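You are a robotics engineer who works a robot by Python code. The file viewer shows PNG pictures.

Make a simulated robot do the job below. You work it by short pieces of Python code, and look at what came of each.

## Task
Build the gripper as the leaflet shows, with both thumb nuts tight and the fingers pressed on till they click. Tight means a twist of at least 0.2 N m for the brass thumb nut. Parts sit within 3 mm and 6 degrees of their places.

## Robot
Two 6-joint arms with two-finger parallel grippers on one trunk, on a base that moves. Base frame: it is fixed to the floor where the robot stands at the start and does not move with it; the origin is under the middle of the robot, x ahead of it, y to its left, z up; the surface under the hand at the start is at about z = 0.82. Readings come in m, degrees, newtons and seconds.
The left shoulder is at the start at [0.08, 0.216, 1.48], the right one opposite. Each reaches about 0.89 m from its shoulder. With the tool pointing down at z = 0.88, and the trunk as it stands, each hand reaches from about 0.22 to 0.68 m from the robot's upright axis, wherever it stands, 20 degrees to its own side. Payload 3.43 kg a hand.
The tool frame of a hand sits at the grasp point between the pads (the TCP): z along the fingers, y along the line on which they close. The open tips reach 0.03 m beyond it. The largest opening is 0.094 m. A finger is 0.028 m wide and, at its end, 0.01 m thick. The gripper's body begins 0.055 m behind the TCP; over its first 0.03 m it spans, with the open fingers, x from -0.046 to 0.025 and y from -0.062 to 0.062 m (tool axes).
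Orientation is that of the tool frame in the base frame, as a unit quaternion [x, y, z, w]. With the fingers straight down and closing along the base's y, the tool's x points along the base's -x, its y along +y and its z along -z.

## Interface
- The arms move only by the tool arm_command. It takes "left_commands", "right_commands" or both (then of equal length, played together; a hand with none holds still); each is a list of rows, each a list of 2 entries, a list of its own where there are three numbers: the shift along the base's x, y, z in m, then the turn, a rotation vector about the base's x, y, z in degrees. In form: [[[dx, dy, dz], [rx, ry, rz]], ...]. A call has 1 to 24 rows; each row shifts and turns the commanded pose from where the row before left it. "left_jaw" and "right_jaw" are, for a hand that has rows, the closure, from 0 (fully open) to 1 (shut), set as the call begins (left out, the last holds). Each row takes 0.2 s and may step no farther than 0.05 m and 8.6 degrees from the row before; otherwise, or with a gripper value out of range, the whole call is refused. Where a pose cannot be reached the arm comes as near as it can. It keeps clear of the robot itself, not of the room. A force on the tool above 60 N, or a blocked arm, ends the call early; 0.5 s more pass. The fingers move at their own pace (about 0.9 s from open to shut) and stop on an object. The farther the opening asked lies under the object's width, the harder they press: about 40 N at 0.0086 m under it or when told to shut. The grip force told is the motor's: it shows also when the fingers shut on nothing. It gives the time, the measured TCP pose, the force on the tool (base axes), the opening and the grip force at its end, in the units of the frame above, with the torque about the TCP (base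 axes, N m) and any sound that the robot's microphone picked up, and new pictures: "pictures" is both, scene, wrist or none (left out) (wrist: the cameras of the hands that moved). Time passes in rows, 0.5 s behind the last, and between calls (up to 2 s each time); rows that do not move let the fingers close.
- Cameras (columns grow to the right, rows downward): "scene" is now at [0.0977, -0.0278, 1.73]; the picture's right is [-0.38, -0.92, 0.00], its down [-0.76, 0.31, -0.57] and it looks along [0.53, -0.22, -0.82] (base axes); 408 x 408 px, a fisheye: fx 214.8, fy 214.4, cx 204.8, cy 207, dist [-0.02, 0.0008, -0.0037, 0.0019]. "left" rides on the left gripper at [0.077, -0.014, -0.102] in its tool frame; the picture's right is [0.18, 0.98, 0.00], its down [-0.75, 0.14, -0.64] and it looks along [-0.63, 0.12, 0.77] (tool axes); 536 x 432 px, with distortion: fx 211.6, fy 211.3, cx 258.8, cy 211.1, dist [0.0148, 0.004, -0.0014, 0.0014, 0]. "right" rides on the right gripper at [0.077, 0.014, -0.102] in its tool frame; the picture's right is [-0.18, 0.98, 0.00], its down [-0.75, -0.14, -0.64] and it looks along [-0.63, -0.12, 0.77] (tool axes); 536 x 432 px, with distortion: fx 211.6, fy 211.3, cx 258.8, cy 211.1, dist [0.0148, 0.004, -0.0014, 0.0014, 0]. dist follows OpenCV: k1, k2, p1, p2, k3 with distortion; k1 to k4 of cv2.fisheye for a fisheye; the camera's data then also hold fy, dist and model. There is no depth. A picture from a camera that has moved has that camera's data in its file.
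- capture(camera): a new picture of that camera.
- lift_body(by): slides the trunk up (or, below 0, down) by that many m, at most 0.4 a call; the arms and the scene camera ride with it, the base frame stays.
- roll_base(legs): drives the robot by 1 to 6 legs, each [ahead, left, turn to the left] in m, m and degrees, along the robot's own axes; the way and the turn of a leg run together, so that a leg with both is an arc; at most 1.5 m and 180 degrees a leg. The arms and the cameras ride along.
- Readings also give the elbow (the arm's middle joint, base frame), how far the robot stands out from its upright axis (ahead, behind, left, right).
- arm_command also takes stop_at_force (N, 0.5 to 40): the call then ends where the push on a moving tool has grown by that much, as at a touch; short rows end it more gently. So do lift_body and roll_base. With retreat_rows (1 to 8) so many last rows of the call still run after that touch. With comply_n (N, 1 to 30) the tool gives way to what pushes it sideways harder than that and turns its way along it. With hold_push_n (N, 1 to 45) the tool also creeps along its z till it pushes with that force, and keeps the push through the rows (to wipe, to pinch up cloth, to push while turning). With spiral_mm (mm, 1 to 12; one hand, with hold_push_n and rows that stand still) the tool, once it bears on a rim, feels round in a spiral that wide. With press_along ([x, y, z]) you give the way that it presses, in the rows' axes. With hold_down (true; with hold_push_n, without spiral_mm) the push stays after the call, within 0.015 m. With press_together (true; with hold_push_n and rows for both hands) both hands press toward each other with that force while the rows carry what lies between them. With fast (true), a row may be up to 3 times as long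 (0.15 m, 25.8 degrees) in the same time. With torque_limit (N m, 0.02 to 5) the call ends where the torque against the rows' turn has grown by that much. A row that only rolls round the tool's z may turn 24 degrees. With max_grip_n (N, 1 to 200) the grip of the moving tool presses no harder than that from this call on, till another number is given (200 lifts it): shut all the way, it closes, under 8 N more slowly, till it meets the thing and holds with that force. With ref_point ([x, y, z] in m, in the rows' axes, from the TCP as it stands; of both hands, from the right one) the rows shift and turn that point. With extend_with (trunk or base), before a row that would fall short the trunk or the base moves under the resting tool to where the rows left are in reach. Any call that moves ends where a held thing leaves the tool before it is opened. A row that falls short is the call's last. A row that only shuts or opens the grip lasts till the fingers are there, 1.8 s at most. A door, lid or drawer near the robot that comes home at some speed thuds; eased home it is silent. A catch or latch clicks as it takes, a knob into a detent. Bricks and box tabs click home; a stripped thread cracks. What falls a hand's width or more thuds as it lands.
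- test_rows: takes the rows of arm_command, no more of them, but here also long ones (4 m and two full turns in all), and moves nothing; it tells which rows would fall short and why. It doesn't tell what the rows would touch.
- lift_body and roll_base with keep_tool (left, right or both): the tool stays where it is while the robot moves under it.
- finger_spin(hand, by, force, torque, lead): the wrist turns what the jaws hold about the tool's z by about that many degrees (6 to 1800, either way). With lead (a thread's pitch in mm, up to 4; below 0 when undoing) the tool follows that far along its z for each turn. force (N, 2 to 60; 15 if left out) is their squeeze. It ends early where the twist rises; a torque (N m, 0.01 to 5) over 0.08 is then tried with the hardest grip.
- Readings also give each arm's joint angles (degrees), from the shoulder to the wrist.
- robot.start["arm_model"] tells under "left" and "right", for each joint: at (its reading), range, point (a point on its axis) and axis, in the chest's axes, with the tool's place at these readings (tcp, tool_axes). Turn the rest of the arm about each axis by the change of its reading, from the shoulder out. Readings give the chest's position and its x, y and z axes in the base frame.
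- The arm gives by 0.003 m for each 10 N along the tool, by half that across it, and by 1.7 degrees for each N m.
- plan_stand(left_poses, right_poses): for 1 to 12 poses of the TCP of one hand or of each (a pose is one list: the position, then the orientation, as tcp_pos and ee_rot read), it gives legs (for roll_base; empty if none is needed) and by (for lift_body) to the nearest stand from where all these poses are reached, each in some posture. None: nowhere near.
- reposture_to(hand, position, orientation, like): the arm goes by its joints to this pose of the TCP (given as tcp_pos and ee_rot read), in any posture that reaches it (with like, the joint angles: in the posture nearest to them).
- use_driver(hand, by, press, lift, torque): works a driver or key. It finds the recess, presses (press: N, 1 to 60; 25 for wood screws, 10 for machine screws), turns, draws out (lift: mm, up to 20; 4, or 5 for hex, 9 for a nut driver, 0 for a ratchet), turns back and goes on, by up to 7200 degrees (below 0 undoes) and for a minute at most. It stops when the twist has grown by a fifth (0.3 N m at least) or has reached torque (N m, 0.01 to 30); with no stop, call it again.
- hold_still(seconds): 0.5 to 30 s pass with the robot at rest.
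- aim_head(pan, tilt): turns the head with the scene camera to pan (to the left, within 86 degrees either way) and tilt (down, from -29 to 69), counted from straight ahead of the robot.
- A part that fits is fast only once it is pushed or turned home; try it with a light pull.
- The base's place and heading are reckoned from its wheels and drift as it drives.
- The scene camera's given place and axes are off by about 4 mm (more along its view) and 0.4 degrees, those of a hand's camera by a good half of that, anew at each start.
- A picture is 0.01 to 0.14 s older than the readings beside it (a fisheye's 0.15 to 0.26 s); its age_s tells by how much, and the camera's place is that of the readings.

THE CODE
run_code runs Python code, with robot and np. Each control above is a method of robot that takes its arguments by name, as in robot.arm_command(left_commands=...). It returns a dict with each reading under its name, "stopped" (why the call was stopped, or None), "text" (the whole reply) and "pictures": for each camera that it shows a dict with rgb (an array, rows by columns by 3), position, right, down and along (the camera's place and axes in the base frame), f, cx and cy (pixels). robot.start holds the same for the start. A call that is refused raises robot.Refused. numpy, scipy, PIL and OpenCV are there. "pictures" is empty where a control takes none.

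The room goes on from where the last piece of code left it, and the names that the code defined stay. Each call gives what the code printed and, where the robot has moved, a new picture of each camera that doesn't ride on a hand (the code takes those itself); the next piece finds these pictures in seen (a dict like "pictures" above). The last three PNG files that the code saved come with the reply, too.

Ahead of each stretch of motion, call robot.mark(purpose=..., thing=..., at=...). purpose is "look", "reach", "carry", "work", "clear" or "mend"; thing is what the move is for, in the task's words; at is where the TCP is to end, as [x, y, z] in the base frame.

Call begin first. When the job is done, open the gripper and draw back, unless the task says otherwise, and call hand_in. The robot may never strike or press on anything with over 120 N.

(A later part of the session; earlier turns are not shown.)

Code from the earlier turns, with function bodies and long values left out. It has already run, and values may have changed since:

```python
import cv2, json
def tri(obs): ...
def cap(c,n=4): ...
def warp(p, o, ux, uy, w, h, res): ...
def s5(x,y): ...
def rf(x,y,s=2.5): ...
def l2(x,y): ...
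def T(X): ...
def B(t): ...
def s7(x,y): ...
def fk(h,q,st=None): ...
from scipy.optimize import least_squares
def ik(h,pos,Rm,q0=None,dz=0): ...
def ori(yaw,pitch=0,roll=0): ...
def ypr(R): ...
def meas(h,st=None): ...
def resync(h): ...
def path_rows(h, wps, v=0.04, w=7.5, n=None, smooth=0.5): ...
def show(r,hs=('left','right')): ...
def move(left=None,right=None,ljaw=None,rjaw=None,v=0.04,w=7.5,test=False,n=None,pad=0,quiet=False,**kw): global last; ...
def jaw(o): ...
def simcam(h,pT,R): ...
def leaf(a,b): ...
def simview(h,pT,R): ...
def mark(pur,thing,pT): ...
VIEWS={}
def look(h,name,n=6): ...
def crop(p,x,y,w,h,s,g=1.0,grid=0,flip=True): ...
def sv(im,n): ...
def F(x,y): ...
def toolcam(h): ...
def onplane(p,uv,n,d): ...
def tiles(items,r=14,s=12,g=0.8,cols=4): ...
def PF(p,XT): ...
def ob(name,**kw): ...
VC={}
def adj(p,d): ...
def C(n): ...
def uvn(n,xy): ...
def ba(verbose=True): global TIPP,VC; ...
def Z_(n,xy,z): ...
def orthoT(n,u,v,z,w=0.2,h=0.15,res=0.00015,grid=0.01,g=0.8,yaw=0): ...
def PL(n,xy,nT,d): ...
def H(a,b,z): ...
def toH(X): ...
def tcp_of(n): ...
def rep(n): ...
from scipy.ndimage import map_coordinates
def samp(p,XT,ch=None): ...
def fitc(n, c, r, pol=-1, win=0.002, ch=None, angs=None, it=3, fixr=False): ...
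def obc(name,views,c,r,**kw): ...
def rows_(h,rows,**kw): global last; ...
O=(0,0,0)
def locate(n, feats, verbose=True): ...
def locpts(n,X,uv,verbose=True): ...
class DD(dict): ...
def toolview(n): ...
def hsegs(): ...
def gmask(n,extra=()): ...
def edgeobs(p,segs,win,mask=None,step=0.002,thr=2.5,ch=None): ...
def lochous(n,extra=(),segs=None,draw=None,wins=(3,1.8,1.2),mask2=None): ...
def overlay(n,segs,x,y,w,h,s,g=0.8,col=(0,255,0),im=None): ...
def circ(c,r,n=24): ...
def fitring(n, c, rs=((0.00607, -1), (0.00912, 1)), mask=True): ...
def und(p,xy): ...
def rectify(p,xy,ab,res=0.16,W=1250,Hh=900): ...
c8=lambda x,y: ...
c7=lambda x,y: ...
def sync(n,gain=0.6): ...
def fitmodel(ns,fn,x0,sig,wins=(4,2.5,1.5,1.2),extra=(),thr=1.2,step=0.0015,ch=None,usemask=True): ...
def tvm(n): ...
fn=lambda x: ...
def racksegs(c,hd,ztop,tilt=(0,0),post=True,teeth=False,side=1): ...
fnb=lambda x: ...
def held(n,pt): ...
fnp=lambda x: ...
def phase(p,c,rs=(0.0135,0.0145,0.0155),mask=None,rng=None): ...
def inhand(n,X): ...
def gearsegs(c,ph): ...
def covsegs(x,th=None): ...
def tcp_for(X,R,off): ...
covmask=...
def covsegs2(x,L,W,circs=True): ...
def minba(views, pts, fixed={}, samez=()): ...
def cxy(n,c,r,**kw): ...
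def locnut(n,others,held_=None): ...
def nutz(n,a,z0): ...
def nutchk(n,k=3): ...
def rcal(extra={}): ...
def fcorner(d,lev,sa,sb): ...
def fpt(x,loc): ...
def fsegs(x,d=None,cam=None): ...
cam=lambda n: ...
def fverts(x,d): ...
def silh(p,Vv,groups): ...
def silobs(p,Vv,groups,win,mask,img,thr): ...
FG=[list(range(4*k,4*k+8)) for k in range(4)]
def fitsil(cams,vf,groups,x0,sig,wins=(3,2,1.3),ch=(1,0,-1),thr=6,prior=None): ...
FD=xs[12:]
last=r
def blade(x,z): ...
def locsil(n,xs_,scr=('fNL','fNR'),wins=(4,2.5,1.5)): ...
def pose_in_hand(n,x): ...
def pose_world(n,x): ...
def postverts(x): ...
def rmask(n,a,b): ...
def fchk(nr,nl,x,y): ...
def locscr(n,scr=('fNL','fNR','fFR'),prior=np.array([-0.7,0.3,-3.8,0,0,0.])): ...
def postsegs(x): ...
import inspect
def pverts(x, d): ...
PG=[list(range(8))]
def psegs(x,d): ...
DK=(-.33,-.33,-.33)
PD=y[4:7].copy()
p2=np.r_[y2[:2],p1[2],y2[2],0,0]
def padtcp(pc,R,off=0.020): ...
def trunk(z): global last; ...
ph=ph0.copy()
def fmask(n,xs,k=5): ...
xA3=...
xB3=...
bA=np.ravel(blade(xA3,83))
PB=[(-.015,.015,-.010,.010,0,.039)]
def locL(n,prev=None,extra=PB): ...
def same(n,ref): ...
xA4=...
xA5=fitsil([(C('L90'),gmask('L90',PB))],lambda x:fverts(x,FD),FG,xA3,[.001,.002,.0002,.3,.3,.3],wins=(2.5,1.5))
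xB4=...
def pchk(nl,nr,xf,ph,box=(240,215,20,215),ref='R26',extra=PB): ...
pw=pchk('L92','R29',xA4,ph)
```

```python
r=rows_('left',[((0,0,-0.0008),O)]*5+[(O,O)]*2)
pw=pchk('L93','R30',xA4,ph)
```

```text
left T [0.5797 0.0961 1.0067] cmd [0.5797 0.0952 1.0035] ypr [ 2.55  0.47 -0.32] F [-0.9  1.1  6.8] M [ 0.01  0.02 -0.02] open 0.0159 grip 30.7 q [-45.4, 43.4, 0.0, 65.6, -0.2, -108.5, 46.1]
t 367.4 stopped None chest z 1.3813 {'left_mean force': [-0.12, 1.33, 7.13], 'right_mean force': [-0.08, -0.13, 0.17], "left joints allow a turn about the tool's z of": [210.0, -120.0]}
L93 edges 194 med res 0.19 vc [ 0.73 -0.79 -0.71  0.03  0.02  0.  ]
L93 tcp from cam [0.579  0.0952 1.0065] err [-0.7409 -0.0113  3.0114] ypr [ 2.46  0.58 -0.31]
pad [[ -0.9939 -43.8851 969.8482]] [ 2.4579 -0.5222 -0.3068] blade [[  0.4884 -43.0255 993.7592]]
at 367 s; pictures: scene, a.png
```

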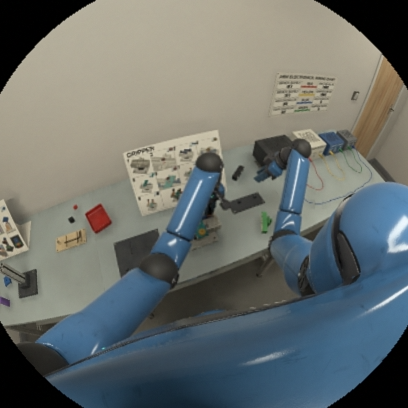

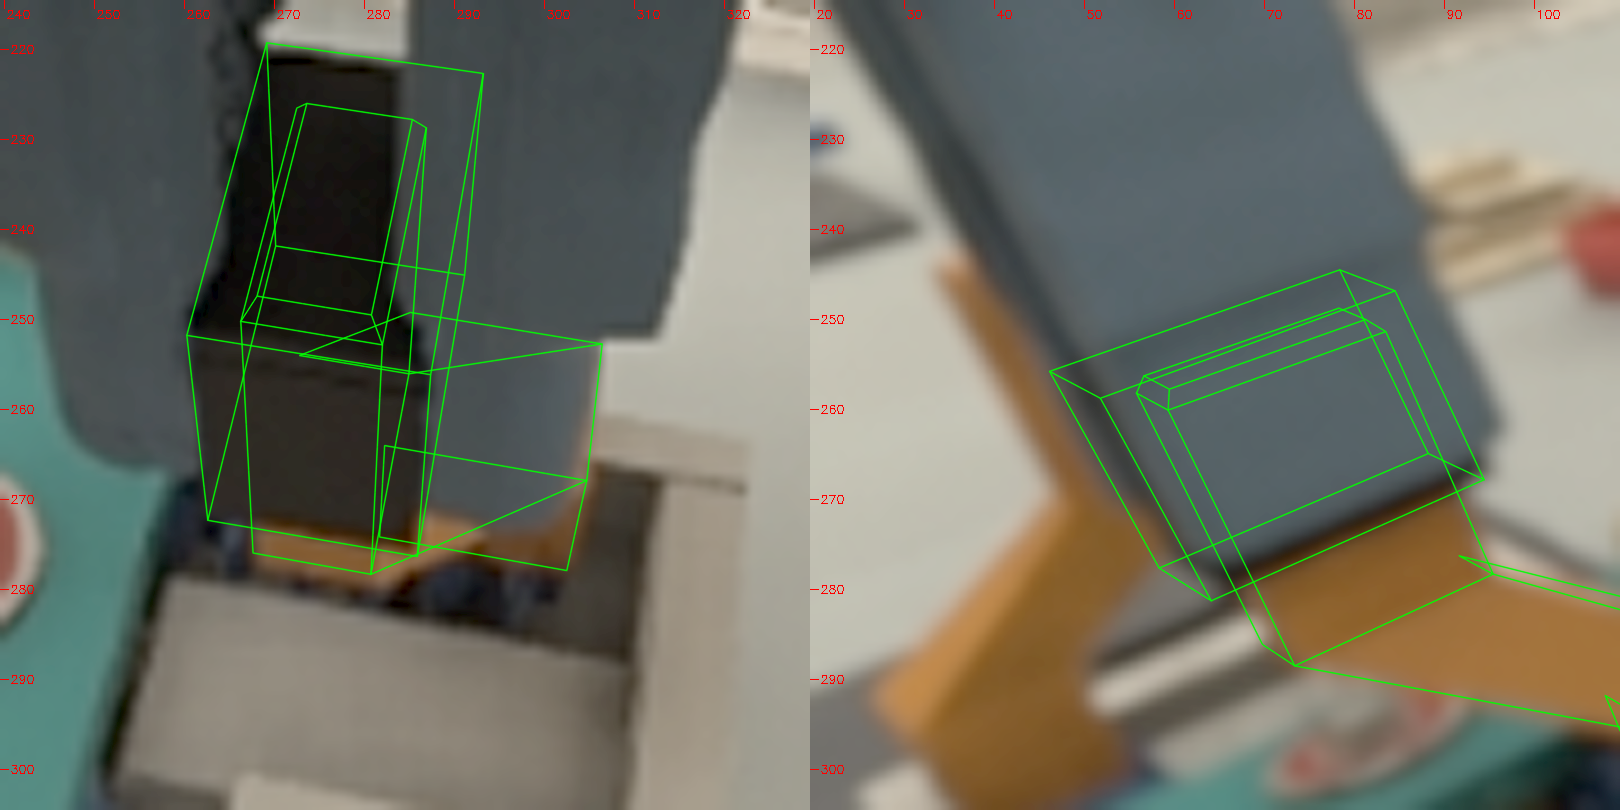

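```python
r=rows_('left',[((0,0,0.0011),O)]*4+[(O,O)]*2)
pw=pchk('L94','R31',xA4,ph)
```

```text
left T [0.5797 0.0962 1.0073] cmd [0.5797 0.0952 1.0079] ypr [ 2.55  0.33 -0.25] F [0.3 0.5 0. ] M [ 0.01 -0.01  0.  ] open 0.0159 grip 31.0 q [-45.5, 43.3, 0.0, 66.0, -0.2, -108.9, 46.2]
t 368.7 stopped None chest z 1.3818 {'left_mean force': [-0.4, -0.21, -0.26], 'right_mean force': [0.73, -0.02, -0.21], "left joints allow a turn about the tool's z of": [210.0, -120.0]}
L94 edges 187 med res 0.17 vc [ 0.8  -0.65 -1.02  0.03  0.03  0.  ]
L94 tcp from cam [0.5788 0.0953 1.0075] err [-0.9693  0.0994 -0.4667] ypr [ 2.46  0.48 -0.23]
pad [[ -1.2842 -43.7213 970.7704]] [ 2.46   -0.4234 -0.2308] blade [[  0.4884 -43.0255 993.7592]]
at 369 s; pictures: scene, a.png
```

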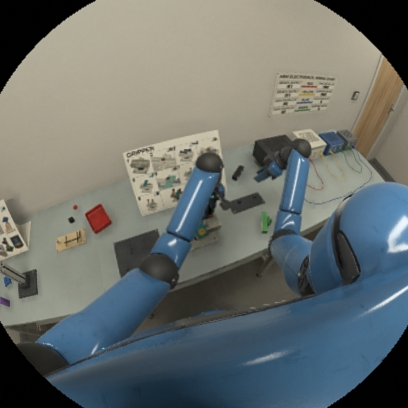

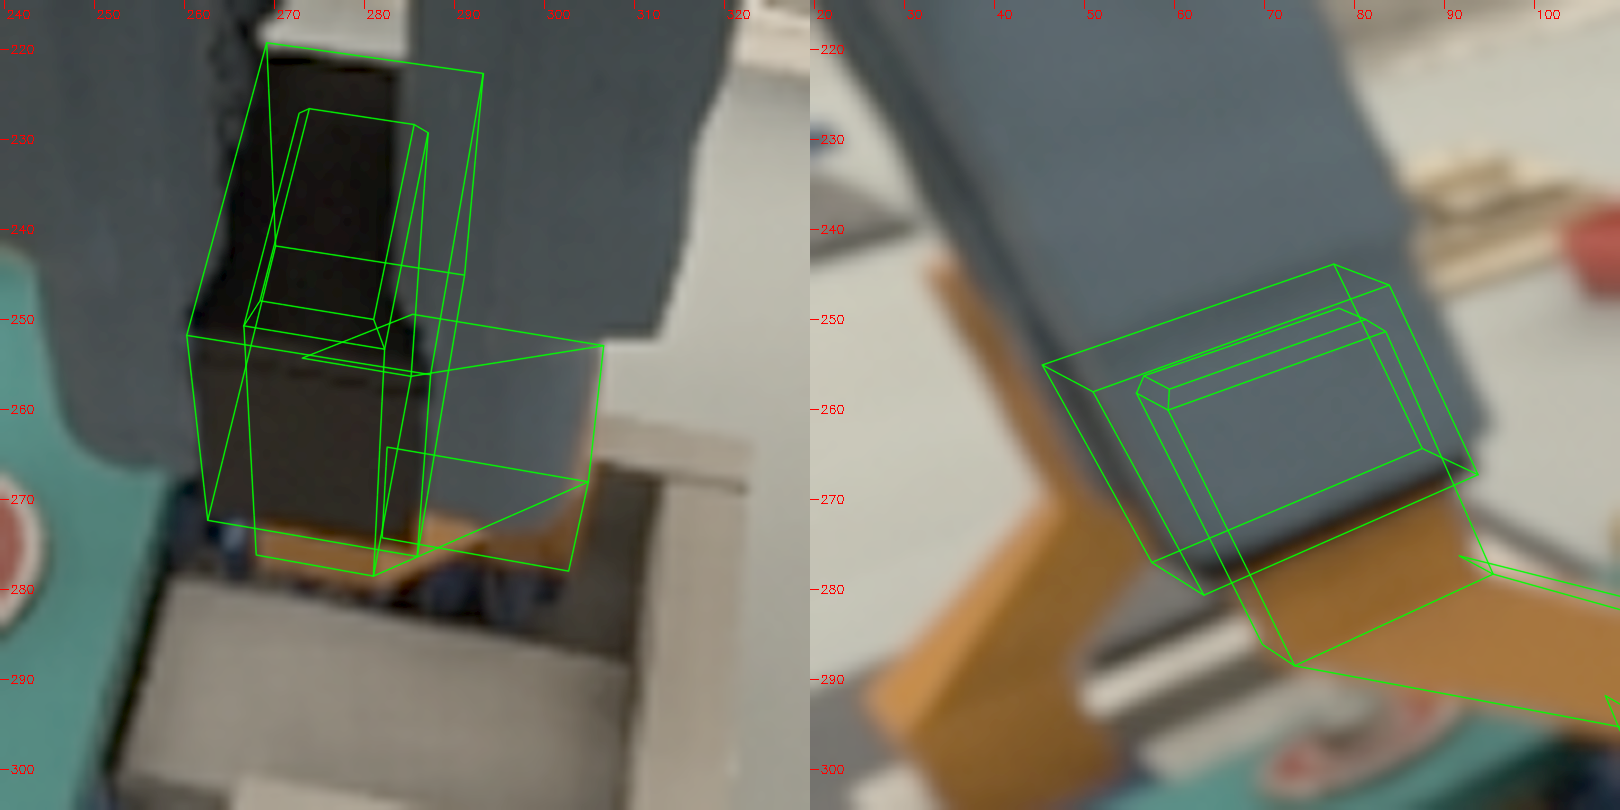

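```python
r=rows_('left',[((0,0,0.00075),O)]*2+[(O,O)]*3)
pw=pchk('L95','R32',xA4,ph)
sv(np.hstack([crop(VIEWS[n],45,250,100,70,6,0.7,10) for n in('R30','R31','R32')]),'b.png')
```

```text
left T [0.5806 0.0951 1.0078] cmd [0.5797 0.0952 1.0094] ypr [ 2.55  0.33 -0.25] F [0.2 0.2 0.3] M [ 0.    0.   -0.02] open 0.0159 grip 31.0 q [-45.5, 43.2, 0.0, 66.4, -0.2, -109.1, 46.2]
t 369.8 stopped None chest z 1.3818 {'left_mean force': [-0.12, 0.35, -0.3], 'right_mean force': [0.05, 0.07, 0.19], "left joints allow a turn about the tool's z of": [210.0, -120.0]}
L95 edges 206 med res 0.10 vc [ 1.26 -0.82 -0.27  0.03  0.03  0.01]
L95 tcp from cam [0.5778 0.0956 1.0091] err [-1.8916  0.3903 -0.3589] ypr [ 2.49  0.48 -0.2 ]
pad [[ -2.2014 -43.3875 972.378 ]] [ 2.4896 -0.4161 -0.2001] blade [[  0.4884 -43.0255 993.7592]]
at 370 s; pictures: scene, a.png, b.png
```

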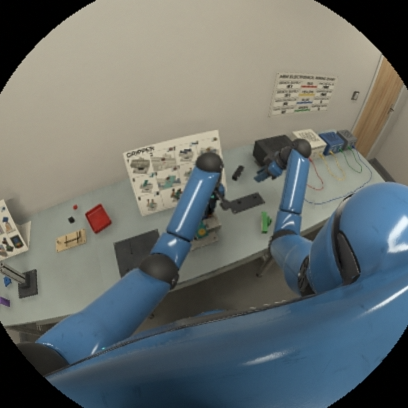

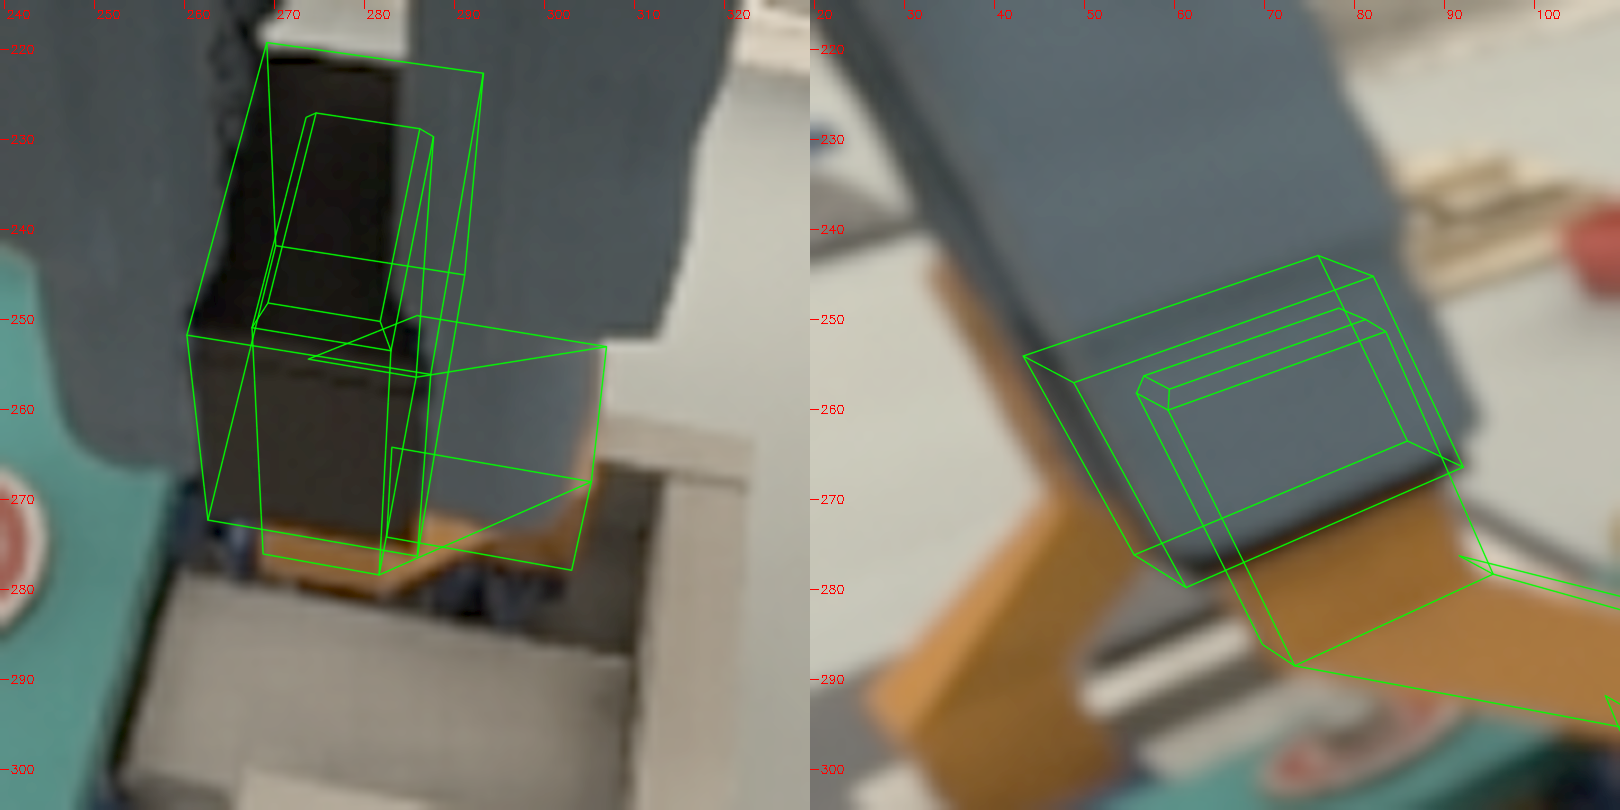

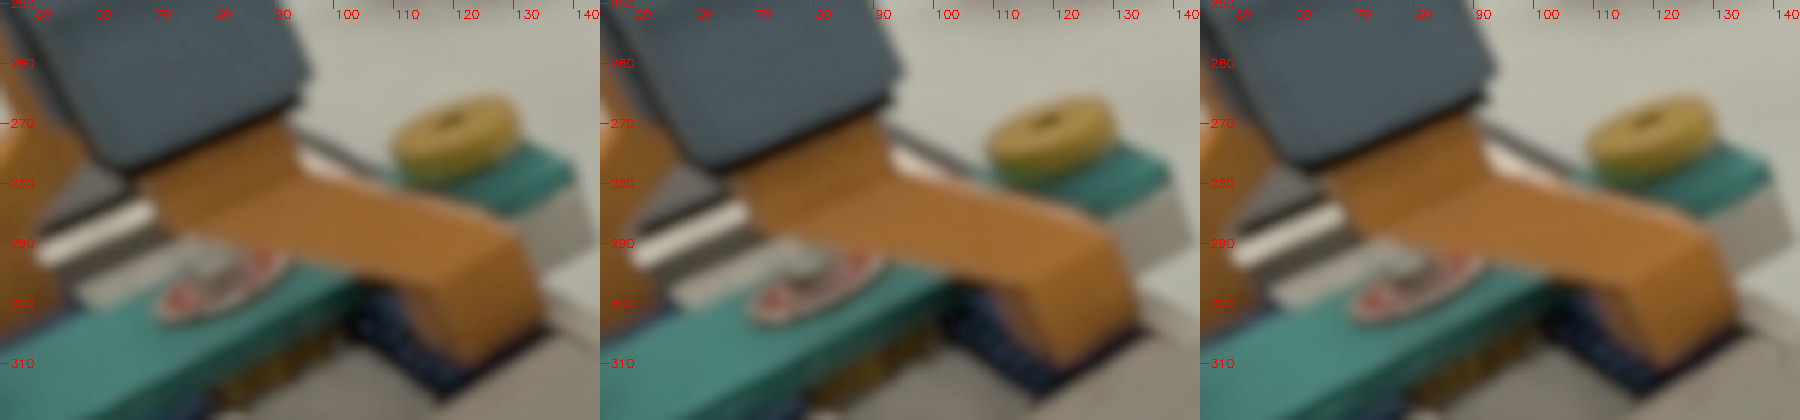

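```python
r=rows_('left',[((0.0005,0,-0.001),O)]*2+[((0,0,-0.0011),O)]*6+[(O,O)]*2)
pw=pchk('L96','R33',xA4,ph)
sv(np.hstack([crop(VIEWS[n],45,250,100,70,6,0.7,10) for n in('R30','R32','R33')]),'b.png')
```

```text
left T [0.5805 0.0956 1.0067] cmd [0.5807 0.0952 1.0008] ypr [ 2.55  0.58 -0.29] F [-1.1  1.5 10.3] M [0.06 0.01 0.  ] open 0.0159 grip 30.9 q [-45.4, 43.5, 0.0, 65.4, -0.2, -108.3, 46.1]
t 371.9 stopped None chest z 1.3808 {'left_mean force': [-0.53, 1.76, 10.2], 'right_mean force': [0.01, 0.31, 0.25], "left joints allow a turn about the tool's z of": [210.0, -120.0]}
L96 edges 209 med res 0.18 vc [ 1.4  -0.89 -1.14  0.04  0.05 -0.  ]
L96 tcp from cam [0.5793 0.0951 1.0072] err [-1.4332 -0.1093  6.3938] ypr [ 2.46  0.67 -0.26]
pad [[ -0.6352 -43.9599 970.5338]] [ 2.4558 -0.6047 -0.256 ] blade [[  0.4884 -43.0255 993.7592]]
at 372 s; pictures: scene, a.png, b.png
```

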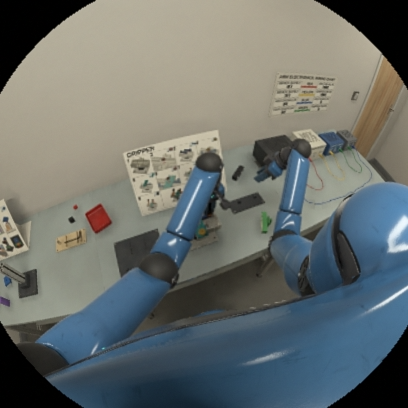

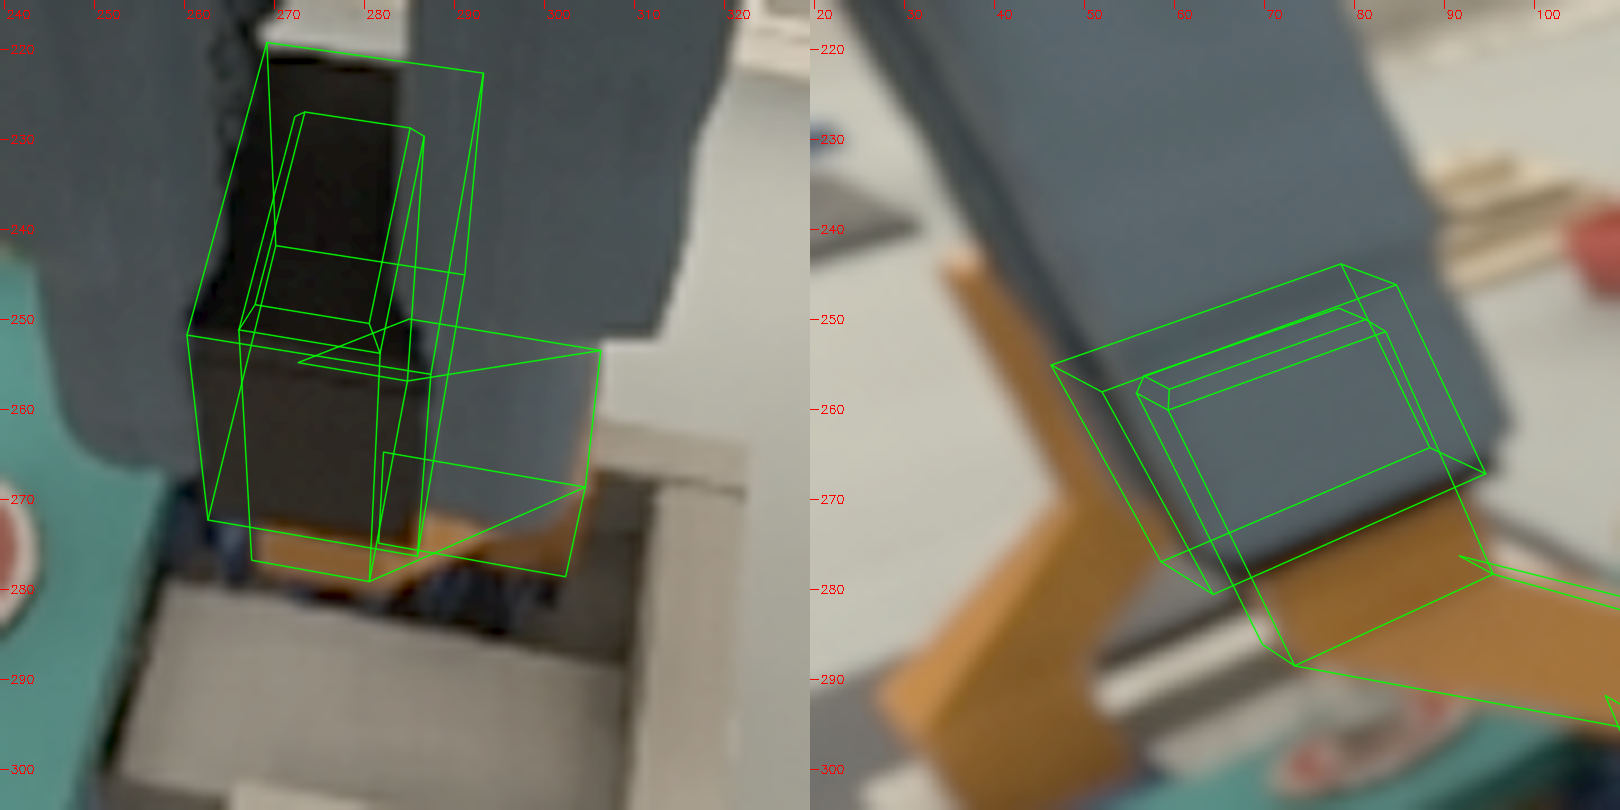

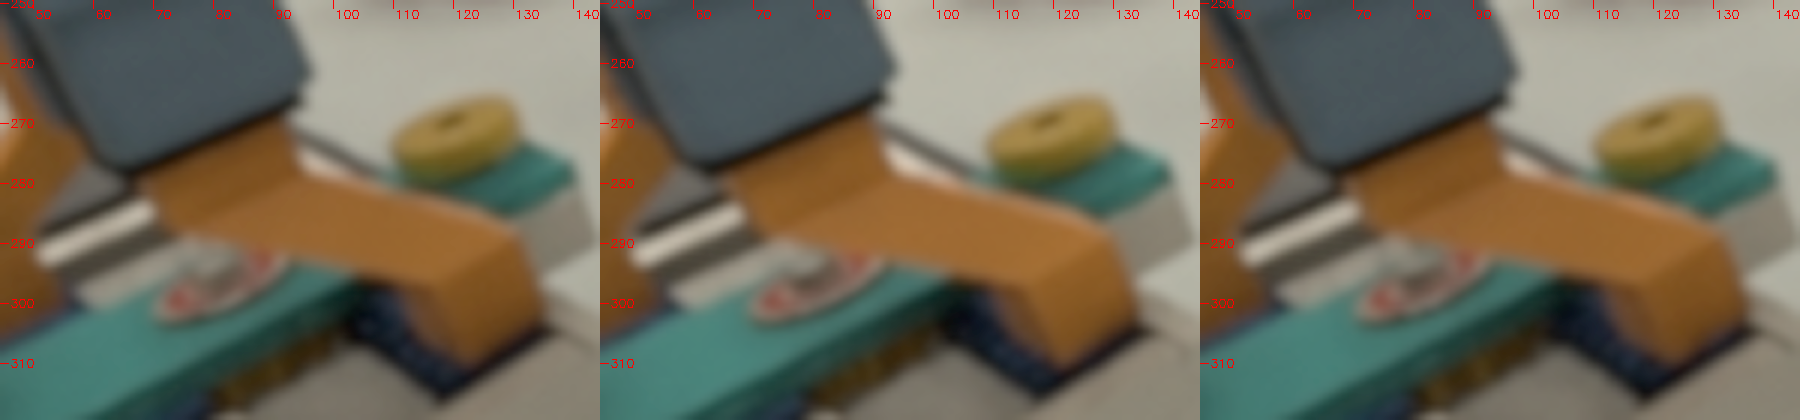

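```python
def shift(a,b,poly):
    A=VIEWS[a]['rgb'][::-1,::-1].astype(np.float32); Bq=VIEWS[b]['rgb'][::-1,::-1].astype(np.float32)
    m=np.zeros(A.shape[:2],np.uint8); cv2.fillPoly(m,[np.array(poly,np.int32)],1); yy,xx=np.nonzero(m)
    def f(d):
        return np.concatenate([map_coordinates(Bq[...,c],[yy+d[1],xx+d[0]],order=1)*d[2]-A[yy,xx,c] for c in range(3)])
    return np.round(least_squares(f,[.01,.01,1],diff_step=None).x[:2],2)
regs={'hand':[(88,250),(100,250),(102,264),(92,264),(88,262)],'finger knee':[(66,284),(95,274),(104,279),(100,285),(80,287),(74,291)],'socket':[(112,292),(134,286),(138,300),(120,311)],'nut':[(106,262),(135,262),(135,279),(108,279)]}
for b in('R29','R31','R32','R33'):
    s={k:shift('R30',b,p) for k,p in regs.items()}; print(b,{k:v-s['nut'] for k,v in s.items()},s['nut'])
sv(np.hstack([crop(VIEWS[n],260,250,50,40,9,0.7,10) for n in('L93','L94','L95','L96')]),'b.png')
```

```text
R29 {'hand': array([-0.56,  0.14]), 'finger knee': array([-0.18,  0.13]), 'socket': array([-0.29,  0.12]), 'nut': array([0., 0.])} [-0.64 -0.13]
R31 {'hand': array([-0.72,  0.04]), 'finger knee': array([-0.15,  0.08]), 'socket': array([0.26, 0.08]), 'nut': array([0., 0.])} [-0.7  -0.04]
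R32 {'hand': array([-1.81,  0.02]), 'finger knee': array([-0.18,  0.11]), 'socket': array([0.13, 0.1 ]), 'nut': array([0., 0.])} [-0.64 -0.04]
R33 {'hand': array([ 0.72, -0.16]), 'finger knee': array([ 0.23, -0.  ]), 'socket': array([ 0.12, -0.03]), 'nut': array([0., 0.])} [0.29 0.  ]
at 372 s; pictures: b.png
```

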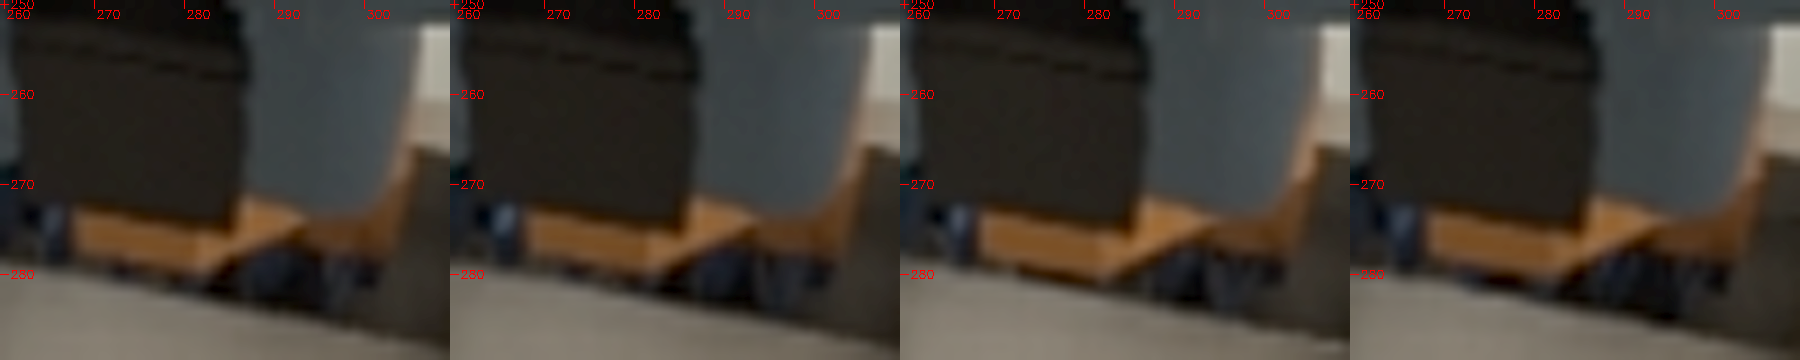

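```python
r=rows_('left',[((0.0002,0,0.002),O)]*3+[((0,0,0.001),O)]*3+[(O,O)]*3)
pw=pchk('L97','R34',xA4,ph)
s={k:shift('R30','R34',p) for k,p in regs.items()}; print({k:v-s['nut'] for k,v in s.items()},s['nut'])
```

```text
left T [0.583  0.0956 1.0091] cmd [0.5813 0.0952 1.0098] ypr [ 2.55  0.33 -0.25] F [-0.8  0.1 -0.5] M [-0.03  0.02  0.03] open 0.0159 grip 31.2 q [-45.3, 43.6, 0.0, 65.8, -0.2, -108.9, 46.0]
t 373.8 stopped None chest z 1.3806 {'left_mean force': [-0.39, 0.25, -0.19], 'right_mean force': [-0.16, -0.31, 0.01], "left joints allow a turn about the tool's z of": [210.0, -120.0]}
L97 edges 218 med res 0.19 vc [ 0.32 -0.44 -1.21  0.03  0.02  0.01]
L97 tcp from cam [0.5805 0.0954 1.0094] err [-0.7786  0.2217 -0.418 ] ypr [ 2.5   0.44 -0.08]
pad [[  0.4837 -43.552  972.718 ]] [ 2.5003 -0.3811 -0.0829] blade [[  0.4884 -43.0255 993.7592]]
{'hand': array([ 0.83, -1.12]), 'finger knee': array([0.58, 0.  ]), 'socket': array([0.46, 0.01]), 'nut': array([0., 0.])} [-0.57 -0.01]
at 374 s; pictures: scene, a.png
```

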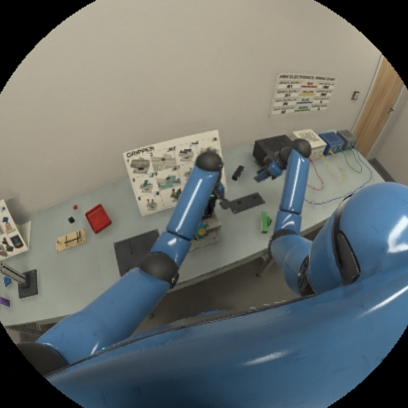

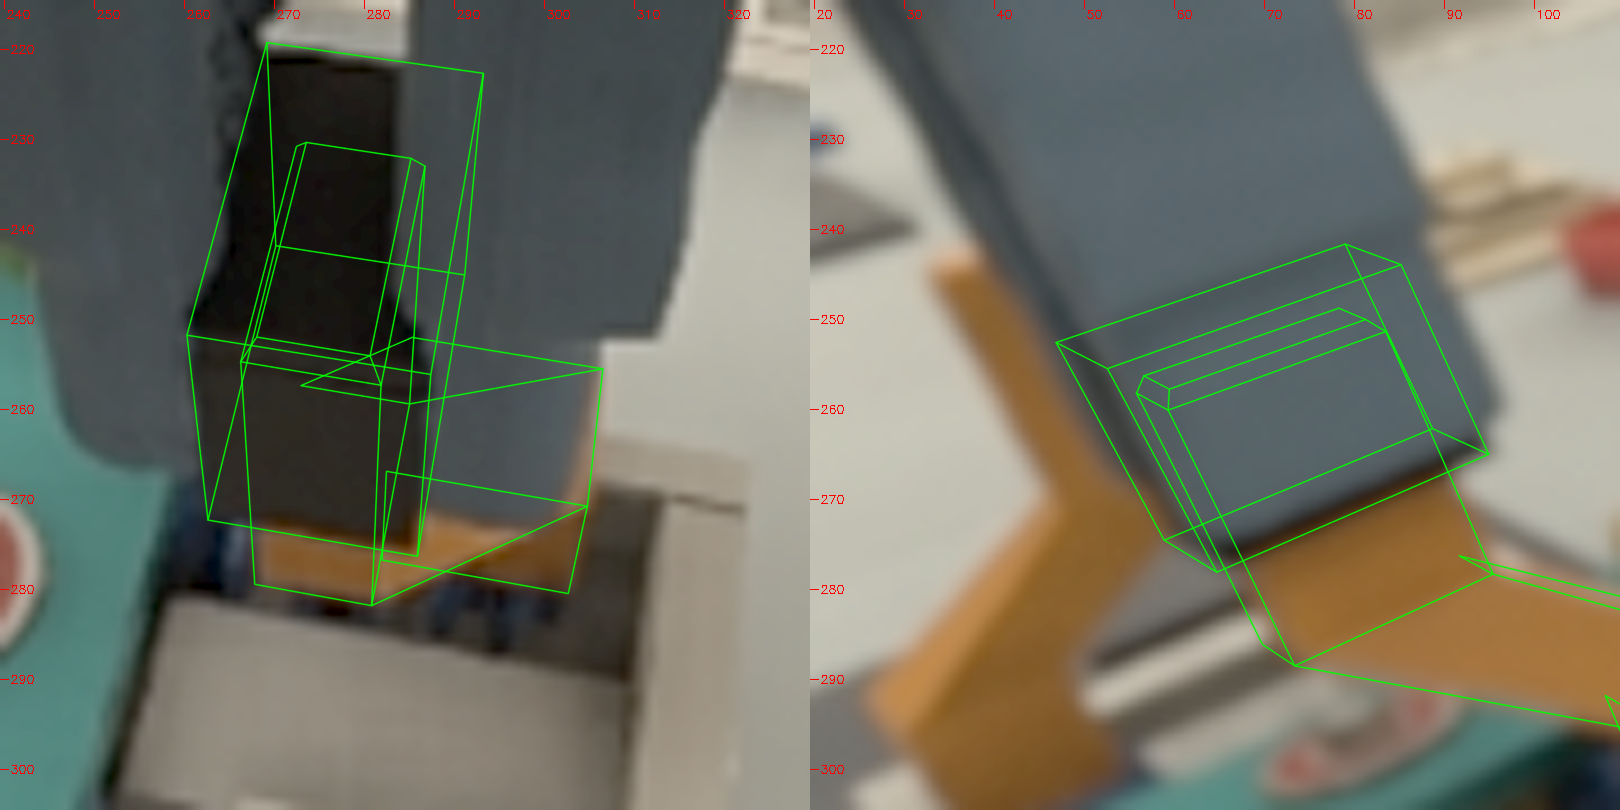

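```python
r=rows_('left',[((-0.0001,0.0001,-0.0013),O)]*3)
mark('clear','first rubber pad',(bA[0],bA[1],1.043))
r=rows_('left',[(O,O)]+[((0,0,0.006),O)]+[((0,0,0.0105),O)]*3,left_jaw=jaw(0.046))
look('left','L98',4); locL('L98','L97',[(-.015,.015,-.012,.012,0.035,.075)]); look('right','R35',4); same('R35','R26')
sv(np.hstack([crop(VIEWS['L98'],130,190,240,240,4,0.7),crop(VIEWS['R35'],0,200,160,160,6,0.7)]),'a.png')
```

```text
left T [0.5809 0.0951 1.0068] cmd [0.581  0.0955 1.0059] ypr [ 2.55  0.44 -0.22] F [-0.8 -1.6  2.3] M [0.01 0.02 0.01] open 0.0158 grip 31.1 q [-45.4, 43.4, 0.0, 65.6, -0.2, -108.6, 46.1]
t 374.7 stopped None chest z 1.3803 {"left joints allow a turn about the tool's z of": [210.0, -120.0]}
left T [0.5818 0.0968 1.0428] cmd [0.581  0.0955 1.0434] ypr [ 2.55  0.36 -0.36] F [-0.7 -0.2  0.1] M [0.01 0.02 0.01] open 0.0458 grip 0.0 q [-45.3, 45.1, 0.0, 69.2, -0.2, -113.7, 46.0]
t 376.5 stopped None chest z 1.3806 {"left joints allow a turn about the tool's z of": [210.0, -120.0]}
L98 edges 191 med res 0.20 vc [ 0.06 -0.55 -1.3   0.03  0.    0.01]
L98 tcp from cam [0.5803 0.0962 1.0429] err [-0.7     0.7406 -0.4965] ypr [ 2.52  0.54 -0.14]
at 377 s; pictures: scene, a.png
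```

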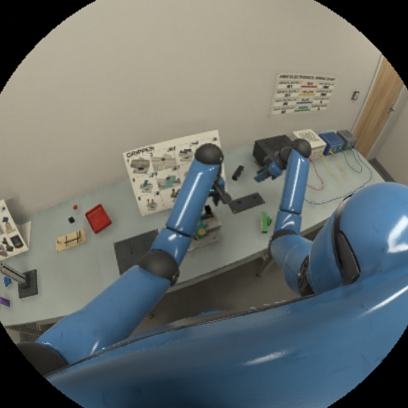

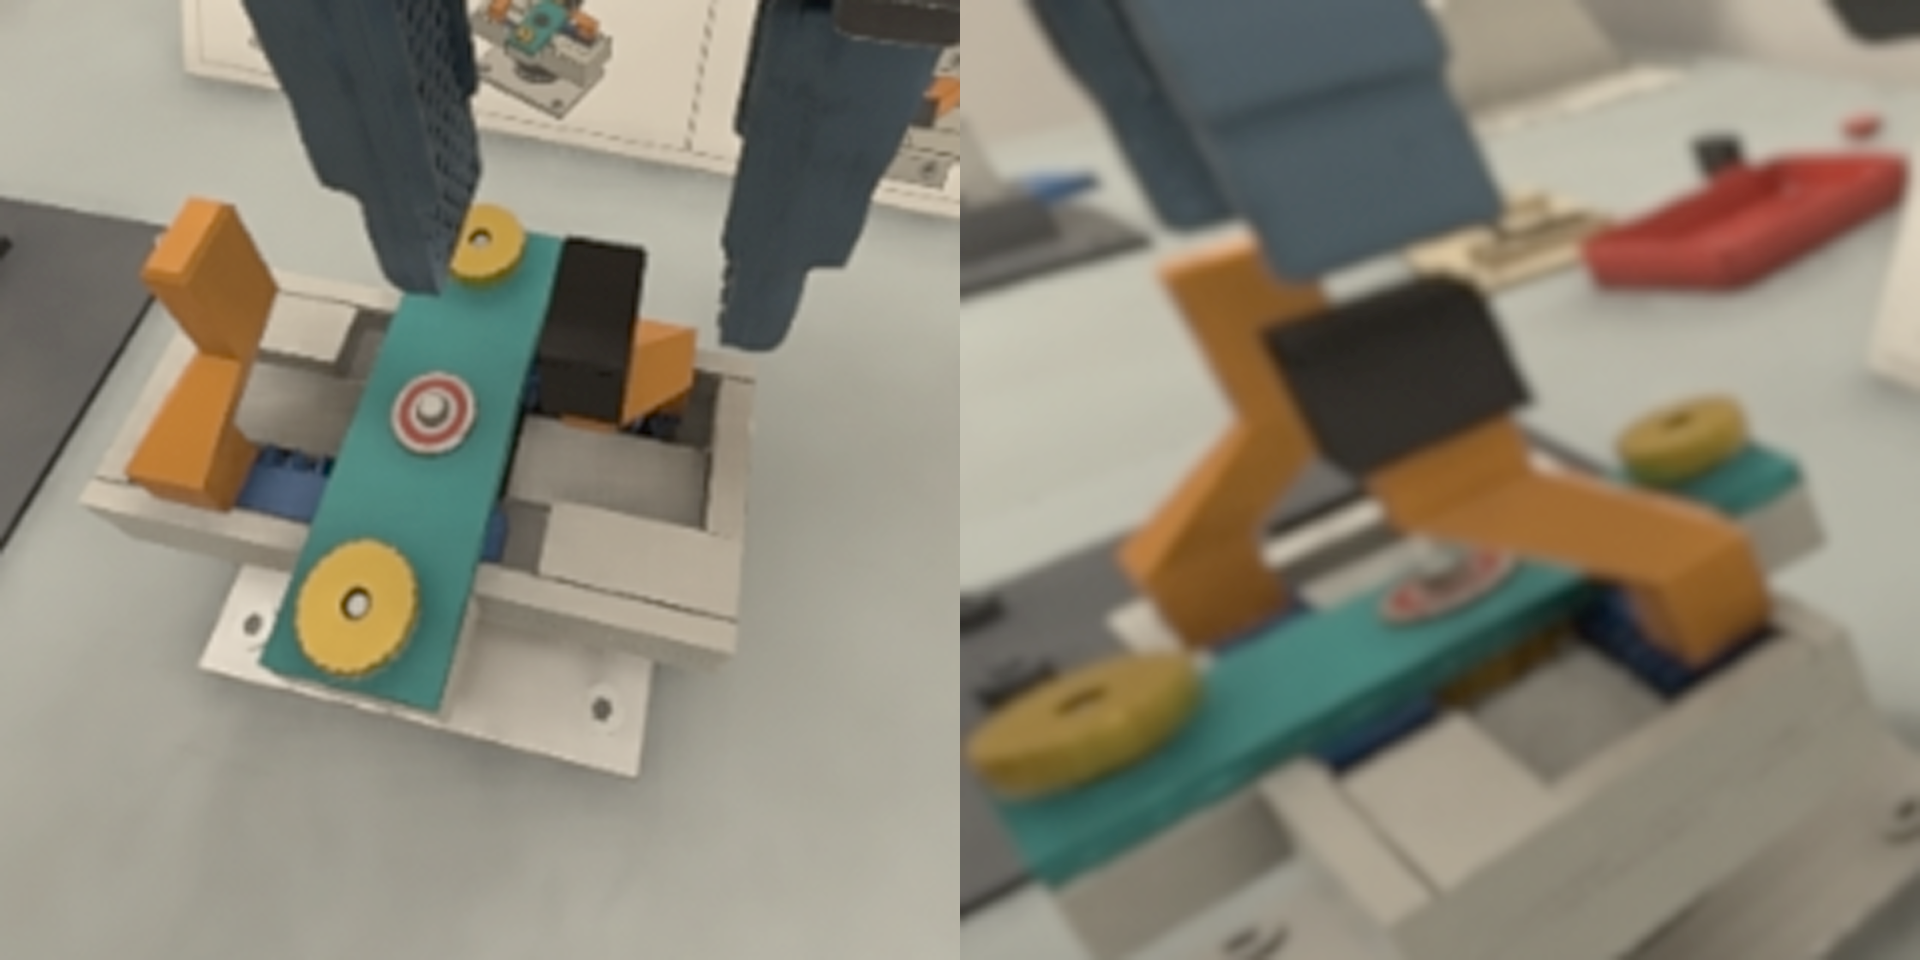

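```python
VC['R35']=VC['R26'].copy(); lochous('R35',mask2=covmask('R35')|fmask('R35',[xA4,xB4]),wins=(2,1.5))
padA=fitsil(['L98','R35'],lambda x:pverts(x,PD),PG,np.r_[np.ravel(H(0,-.0435,.970)),2.4,0,0],[.002,.002,.002,2,2,2],wins=(3,2,1.5),ch=DK,thr=6)
print('padA',toH(padA[:3])*1e3,padA[3:])
sv(np.hstack([overlay('L98',psegs(padA,PD)+fsegs(xA4,cam=cam('L98')),240,225,90,90,8,0.6),overlay('R35',psegs(padA,PD)+fsegs(xA4,cam=cam('R35')),40,230,100,90,8,0.6)]),'a.png')
cz=last['chest position'][2]; R2=ori(15.3,30); g2=padtcp([p2[0],p2[1],.840],R2,0.023); print(g2)
DZ=cz-1.285
W2=[([.66,.19,1.048],ori(4,2)),([.73,.44,1.04],ori(10,14)),(g2+[-.012,-.003,.05+DZ],R2)]
q=last['left_joint angles']
for p,R in W2:
    q,ok=ik('left',B(p),R,q); print(q,ok)
print(ik('left',B(g2),R2,q,-DZ), last['right_elbow'])
move(left=W2,test=True);
```

```text
R35 edges 164 med res 0.30 vc [ 0.44 -0.28 -0.45  0.02 -0.    0.01]
R35 tcp from cam [ 0.631  -0.1488  1.0368] err [-3.9732  1.2125 -1.4301] ypr [42.2  30.04 -0.07]
sil [ 0.5811  0.0958  0.9695  1.3633  0.0927 -0.868 ] n 203 med 0.18 
  sd [0.0001 0.0001 0.0001 0.5094 0.5464 0.4271]
padA [[  0.568  -43.1497 969.5085]] [ 1.3633  0.0927 -0.868 ]
[0.8425 0.7146 0.8599]
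[ -33.8   45.6    0.    69.    -1.3 -113.1   35.6] True
[  -9.4   35.5    0.    85.5   -4.4 -107.5   15.9] True
[ 15.8  46.1   0.   55.3   1.2 -71.4  -2.3] True
(array([ 15.7,  49.9,   0. ,  39.1,   1.2, -59. ,  -2.5]), True) [0.22, -0.2452, 1.0737]
18 rows; every row is in reach
at 377 s; pictures: scene, a.png
```

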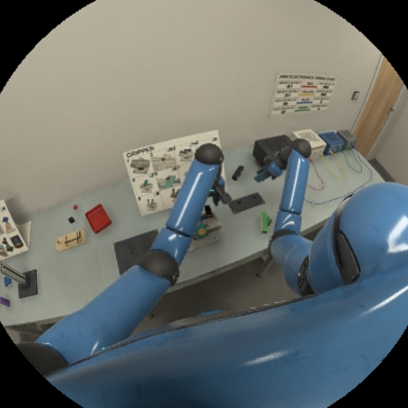

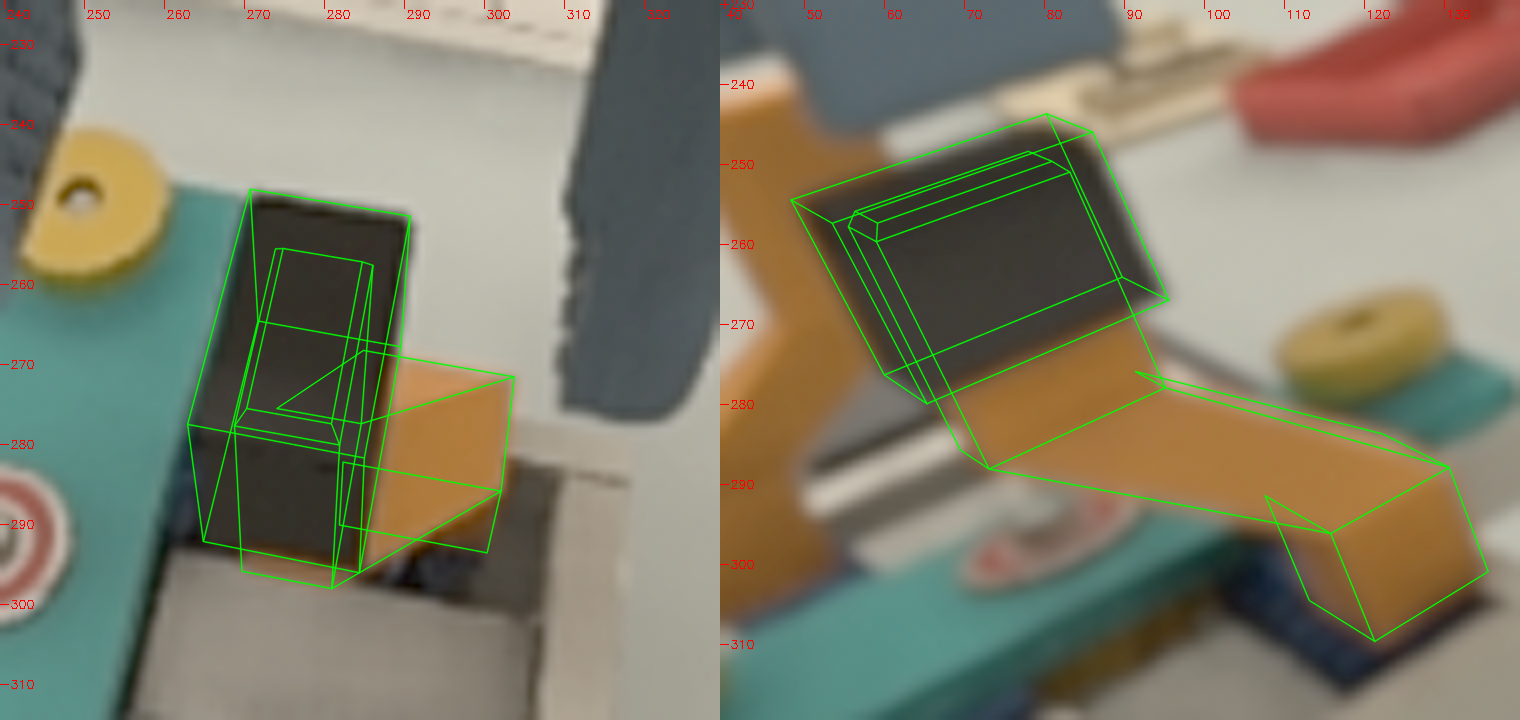

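```python
mark('reach','second rubber pad',g2)
r=move(left=W2)
look('left','L99',4)
if not r['stopped']:
    r=trunk(1.285)
look('left','L100',4)
sv(np.hstack([overlay('L99',psegs(p2,PD),0,130,536,302,1.7),overlay('L100',psegs(p2,PD),0,130,536,302,1.7)]),'a.png')
```

```text
left T [0.8306 0.7117 1.0027] cmd [0.8305 0.7116 1.0055] ypr [15.2  29.98 -0.3 ] F [-0.4 -0.2 -0.8] M [-0.   -0.01  0.03] open 0.0458 grip 0.1 q [15.9, 46.2, 0.0, 54.9, 1.4, -71.1, -2.5]
t 380.7 stopped None chest z 1.3806 {"left joints allow a turn about the tool's z of": [170.0, -170.0]}
left T [0.8319 0.7112 0.9074] cmd [0.8305 0.7116 0.9108] ypr [15.29 29.91 -0.09] F [-0.5  0.3  1. ] M [ 0.03 -0.    0.01] open 0.0458 grip 0.0 q [15.9, 46.3, 0.0, 54.7, 1.4, -70.9, -2.4]
right T [ 0.6326 -0.1498  0.9426] cmd [ 0.635  -0.15    0.9435] ypr [42.13 30.02  0.02] F [ 0.2 -0.5 -0.2] M [-0.02  0.02  0.01] open 0.0258 grip 0.0 q [38.4, 27.0, 0.0, 95.5, 32.1, -112.5, -63.6]
t 382.4 stopped None chest z 1.2859 {}
at 382 s; pictures: scene, a.png
```

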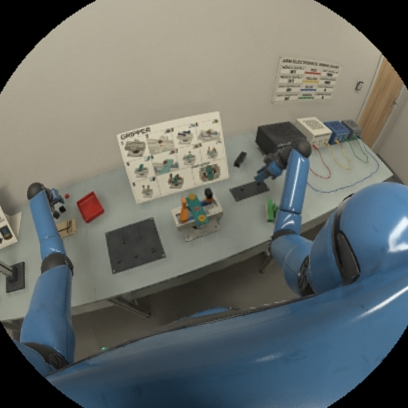

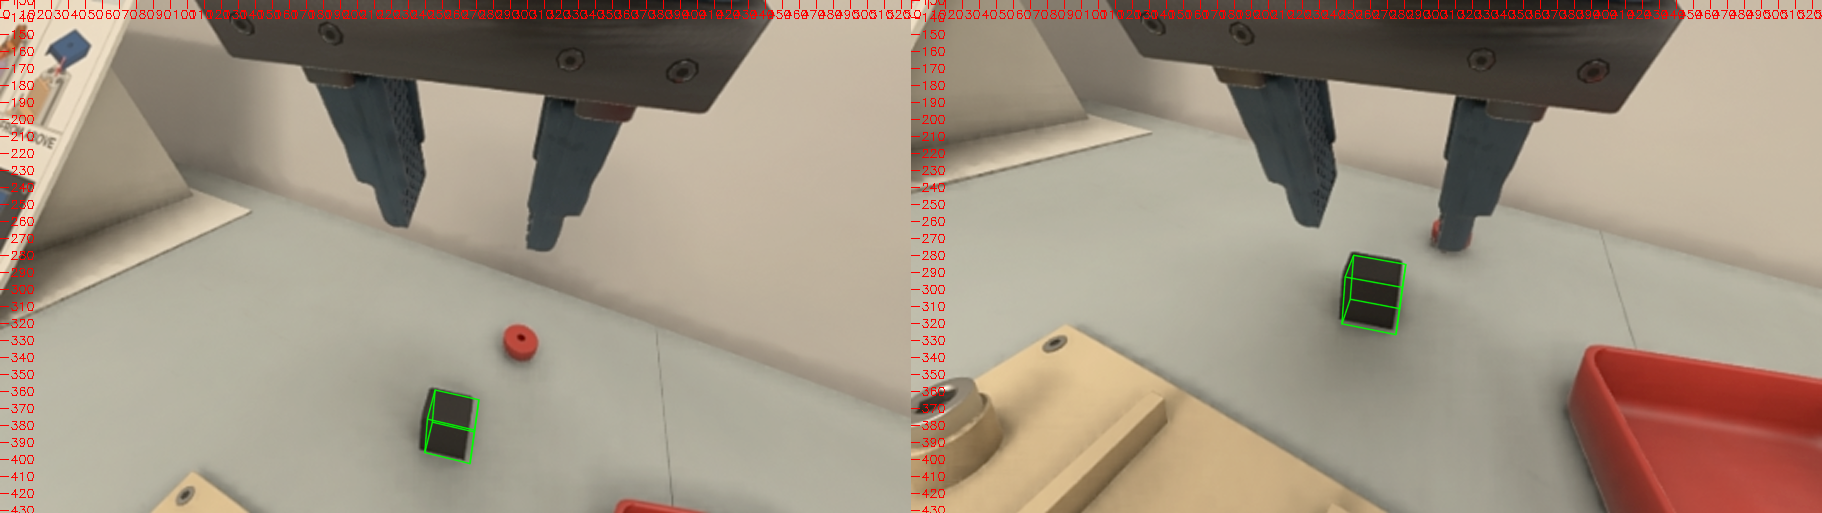

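```python
for n in('L99','L100'):
    t,R=tcp_of(n); print(t,ypr(R))
    y=fitsil([n],lambda y:pverts([*y[:4],0,0],PD),PG,p2[:4]+[0,.002,0,0],[.004,.004,.0015,4],wins=(4,2.5,1.5),ch=DK,thr=8)
pw2=np.r_[y,0,0]
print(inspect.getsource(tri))
print('bit top',tri([('L100',(20,362)),('L87',(30,160)),('L1',(161,222))]))
sv(np.hstack([overlay('L100',psegs(pw2,PD),235,260,80,80,9,0.5),crop(VIEWS['L87'],0,130,160,120,6,0.8,10)]),'a.png')
sv(crop(VIEWS['R26'],40,120,140,160,6,0.6,10),'b.png')
```

```text
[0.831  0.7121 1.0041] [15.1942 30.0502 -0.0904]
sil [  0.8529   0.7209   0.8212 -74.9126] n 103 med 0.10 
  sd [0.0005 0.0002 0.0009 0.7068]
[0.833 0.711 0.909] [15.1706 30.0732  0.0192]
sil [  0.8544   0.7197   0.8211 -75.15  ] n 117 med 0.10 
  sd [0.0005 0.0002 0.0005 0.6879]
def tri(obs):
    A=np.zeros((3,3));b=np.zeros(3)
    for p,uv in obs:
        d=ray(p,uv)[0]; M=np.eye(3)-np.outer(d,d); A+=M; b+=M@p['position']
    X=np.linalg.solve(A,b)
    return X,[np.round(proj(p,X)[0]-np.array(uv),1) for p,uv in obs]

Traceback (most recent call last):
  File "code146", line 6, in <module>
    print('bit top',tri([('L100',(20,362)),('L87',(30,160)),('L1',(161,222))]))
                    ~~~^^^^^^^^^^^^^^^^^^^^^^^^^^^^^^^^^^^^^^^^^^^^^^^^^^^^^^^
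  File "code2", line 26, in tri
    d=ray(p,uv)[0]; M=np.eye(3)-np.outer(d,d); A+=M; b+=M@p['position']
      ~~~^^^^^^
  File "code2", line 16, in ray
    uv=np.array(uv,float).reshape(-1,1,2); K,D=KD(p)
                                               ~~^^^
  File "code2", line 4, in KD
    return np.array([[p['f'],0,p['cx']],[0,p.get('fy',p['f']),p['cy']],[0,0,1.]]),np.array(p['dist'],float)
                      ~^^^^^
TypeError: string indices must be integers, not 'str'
at 382 s; pictures: none, as the robot has not moved
```

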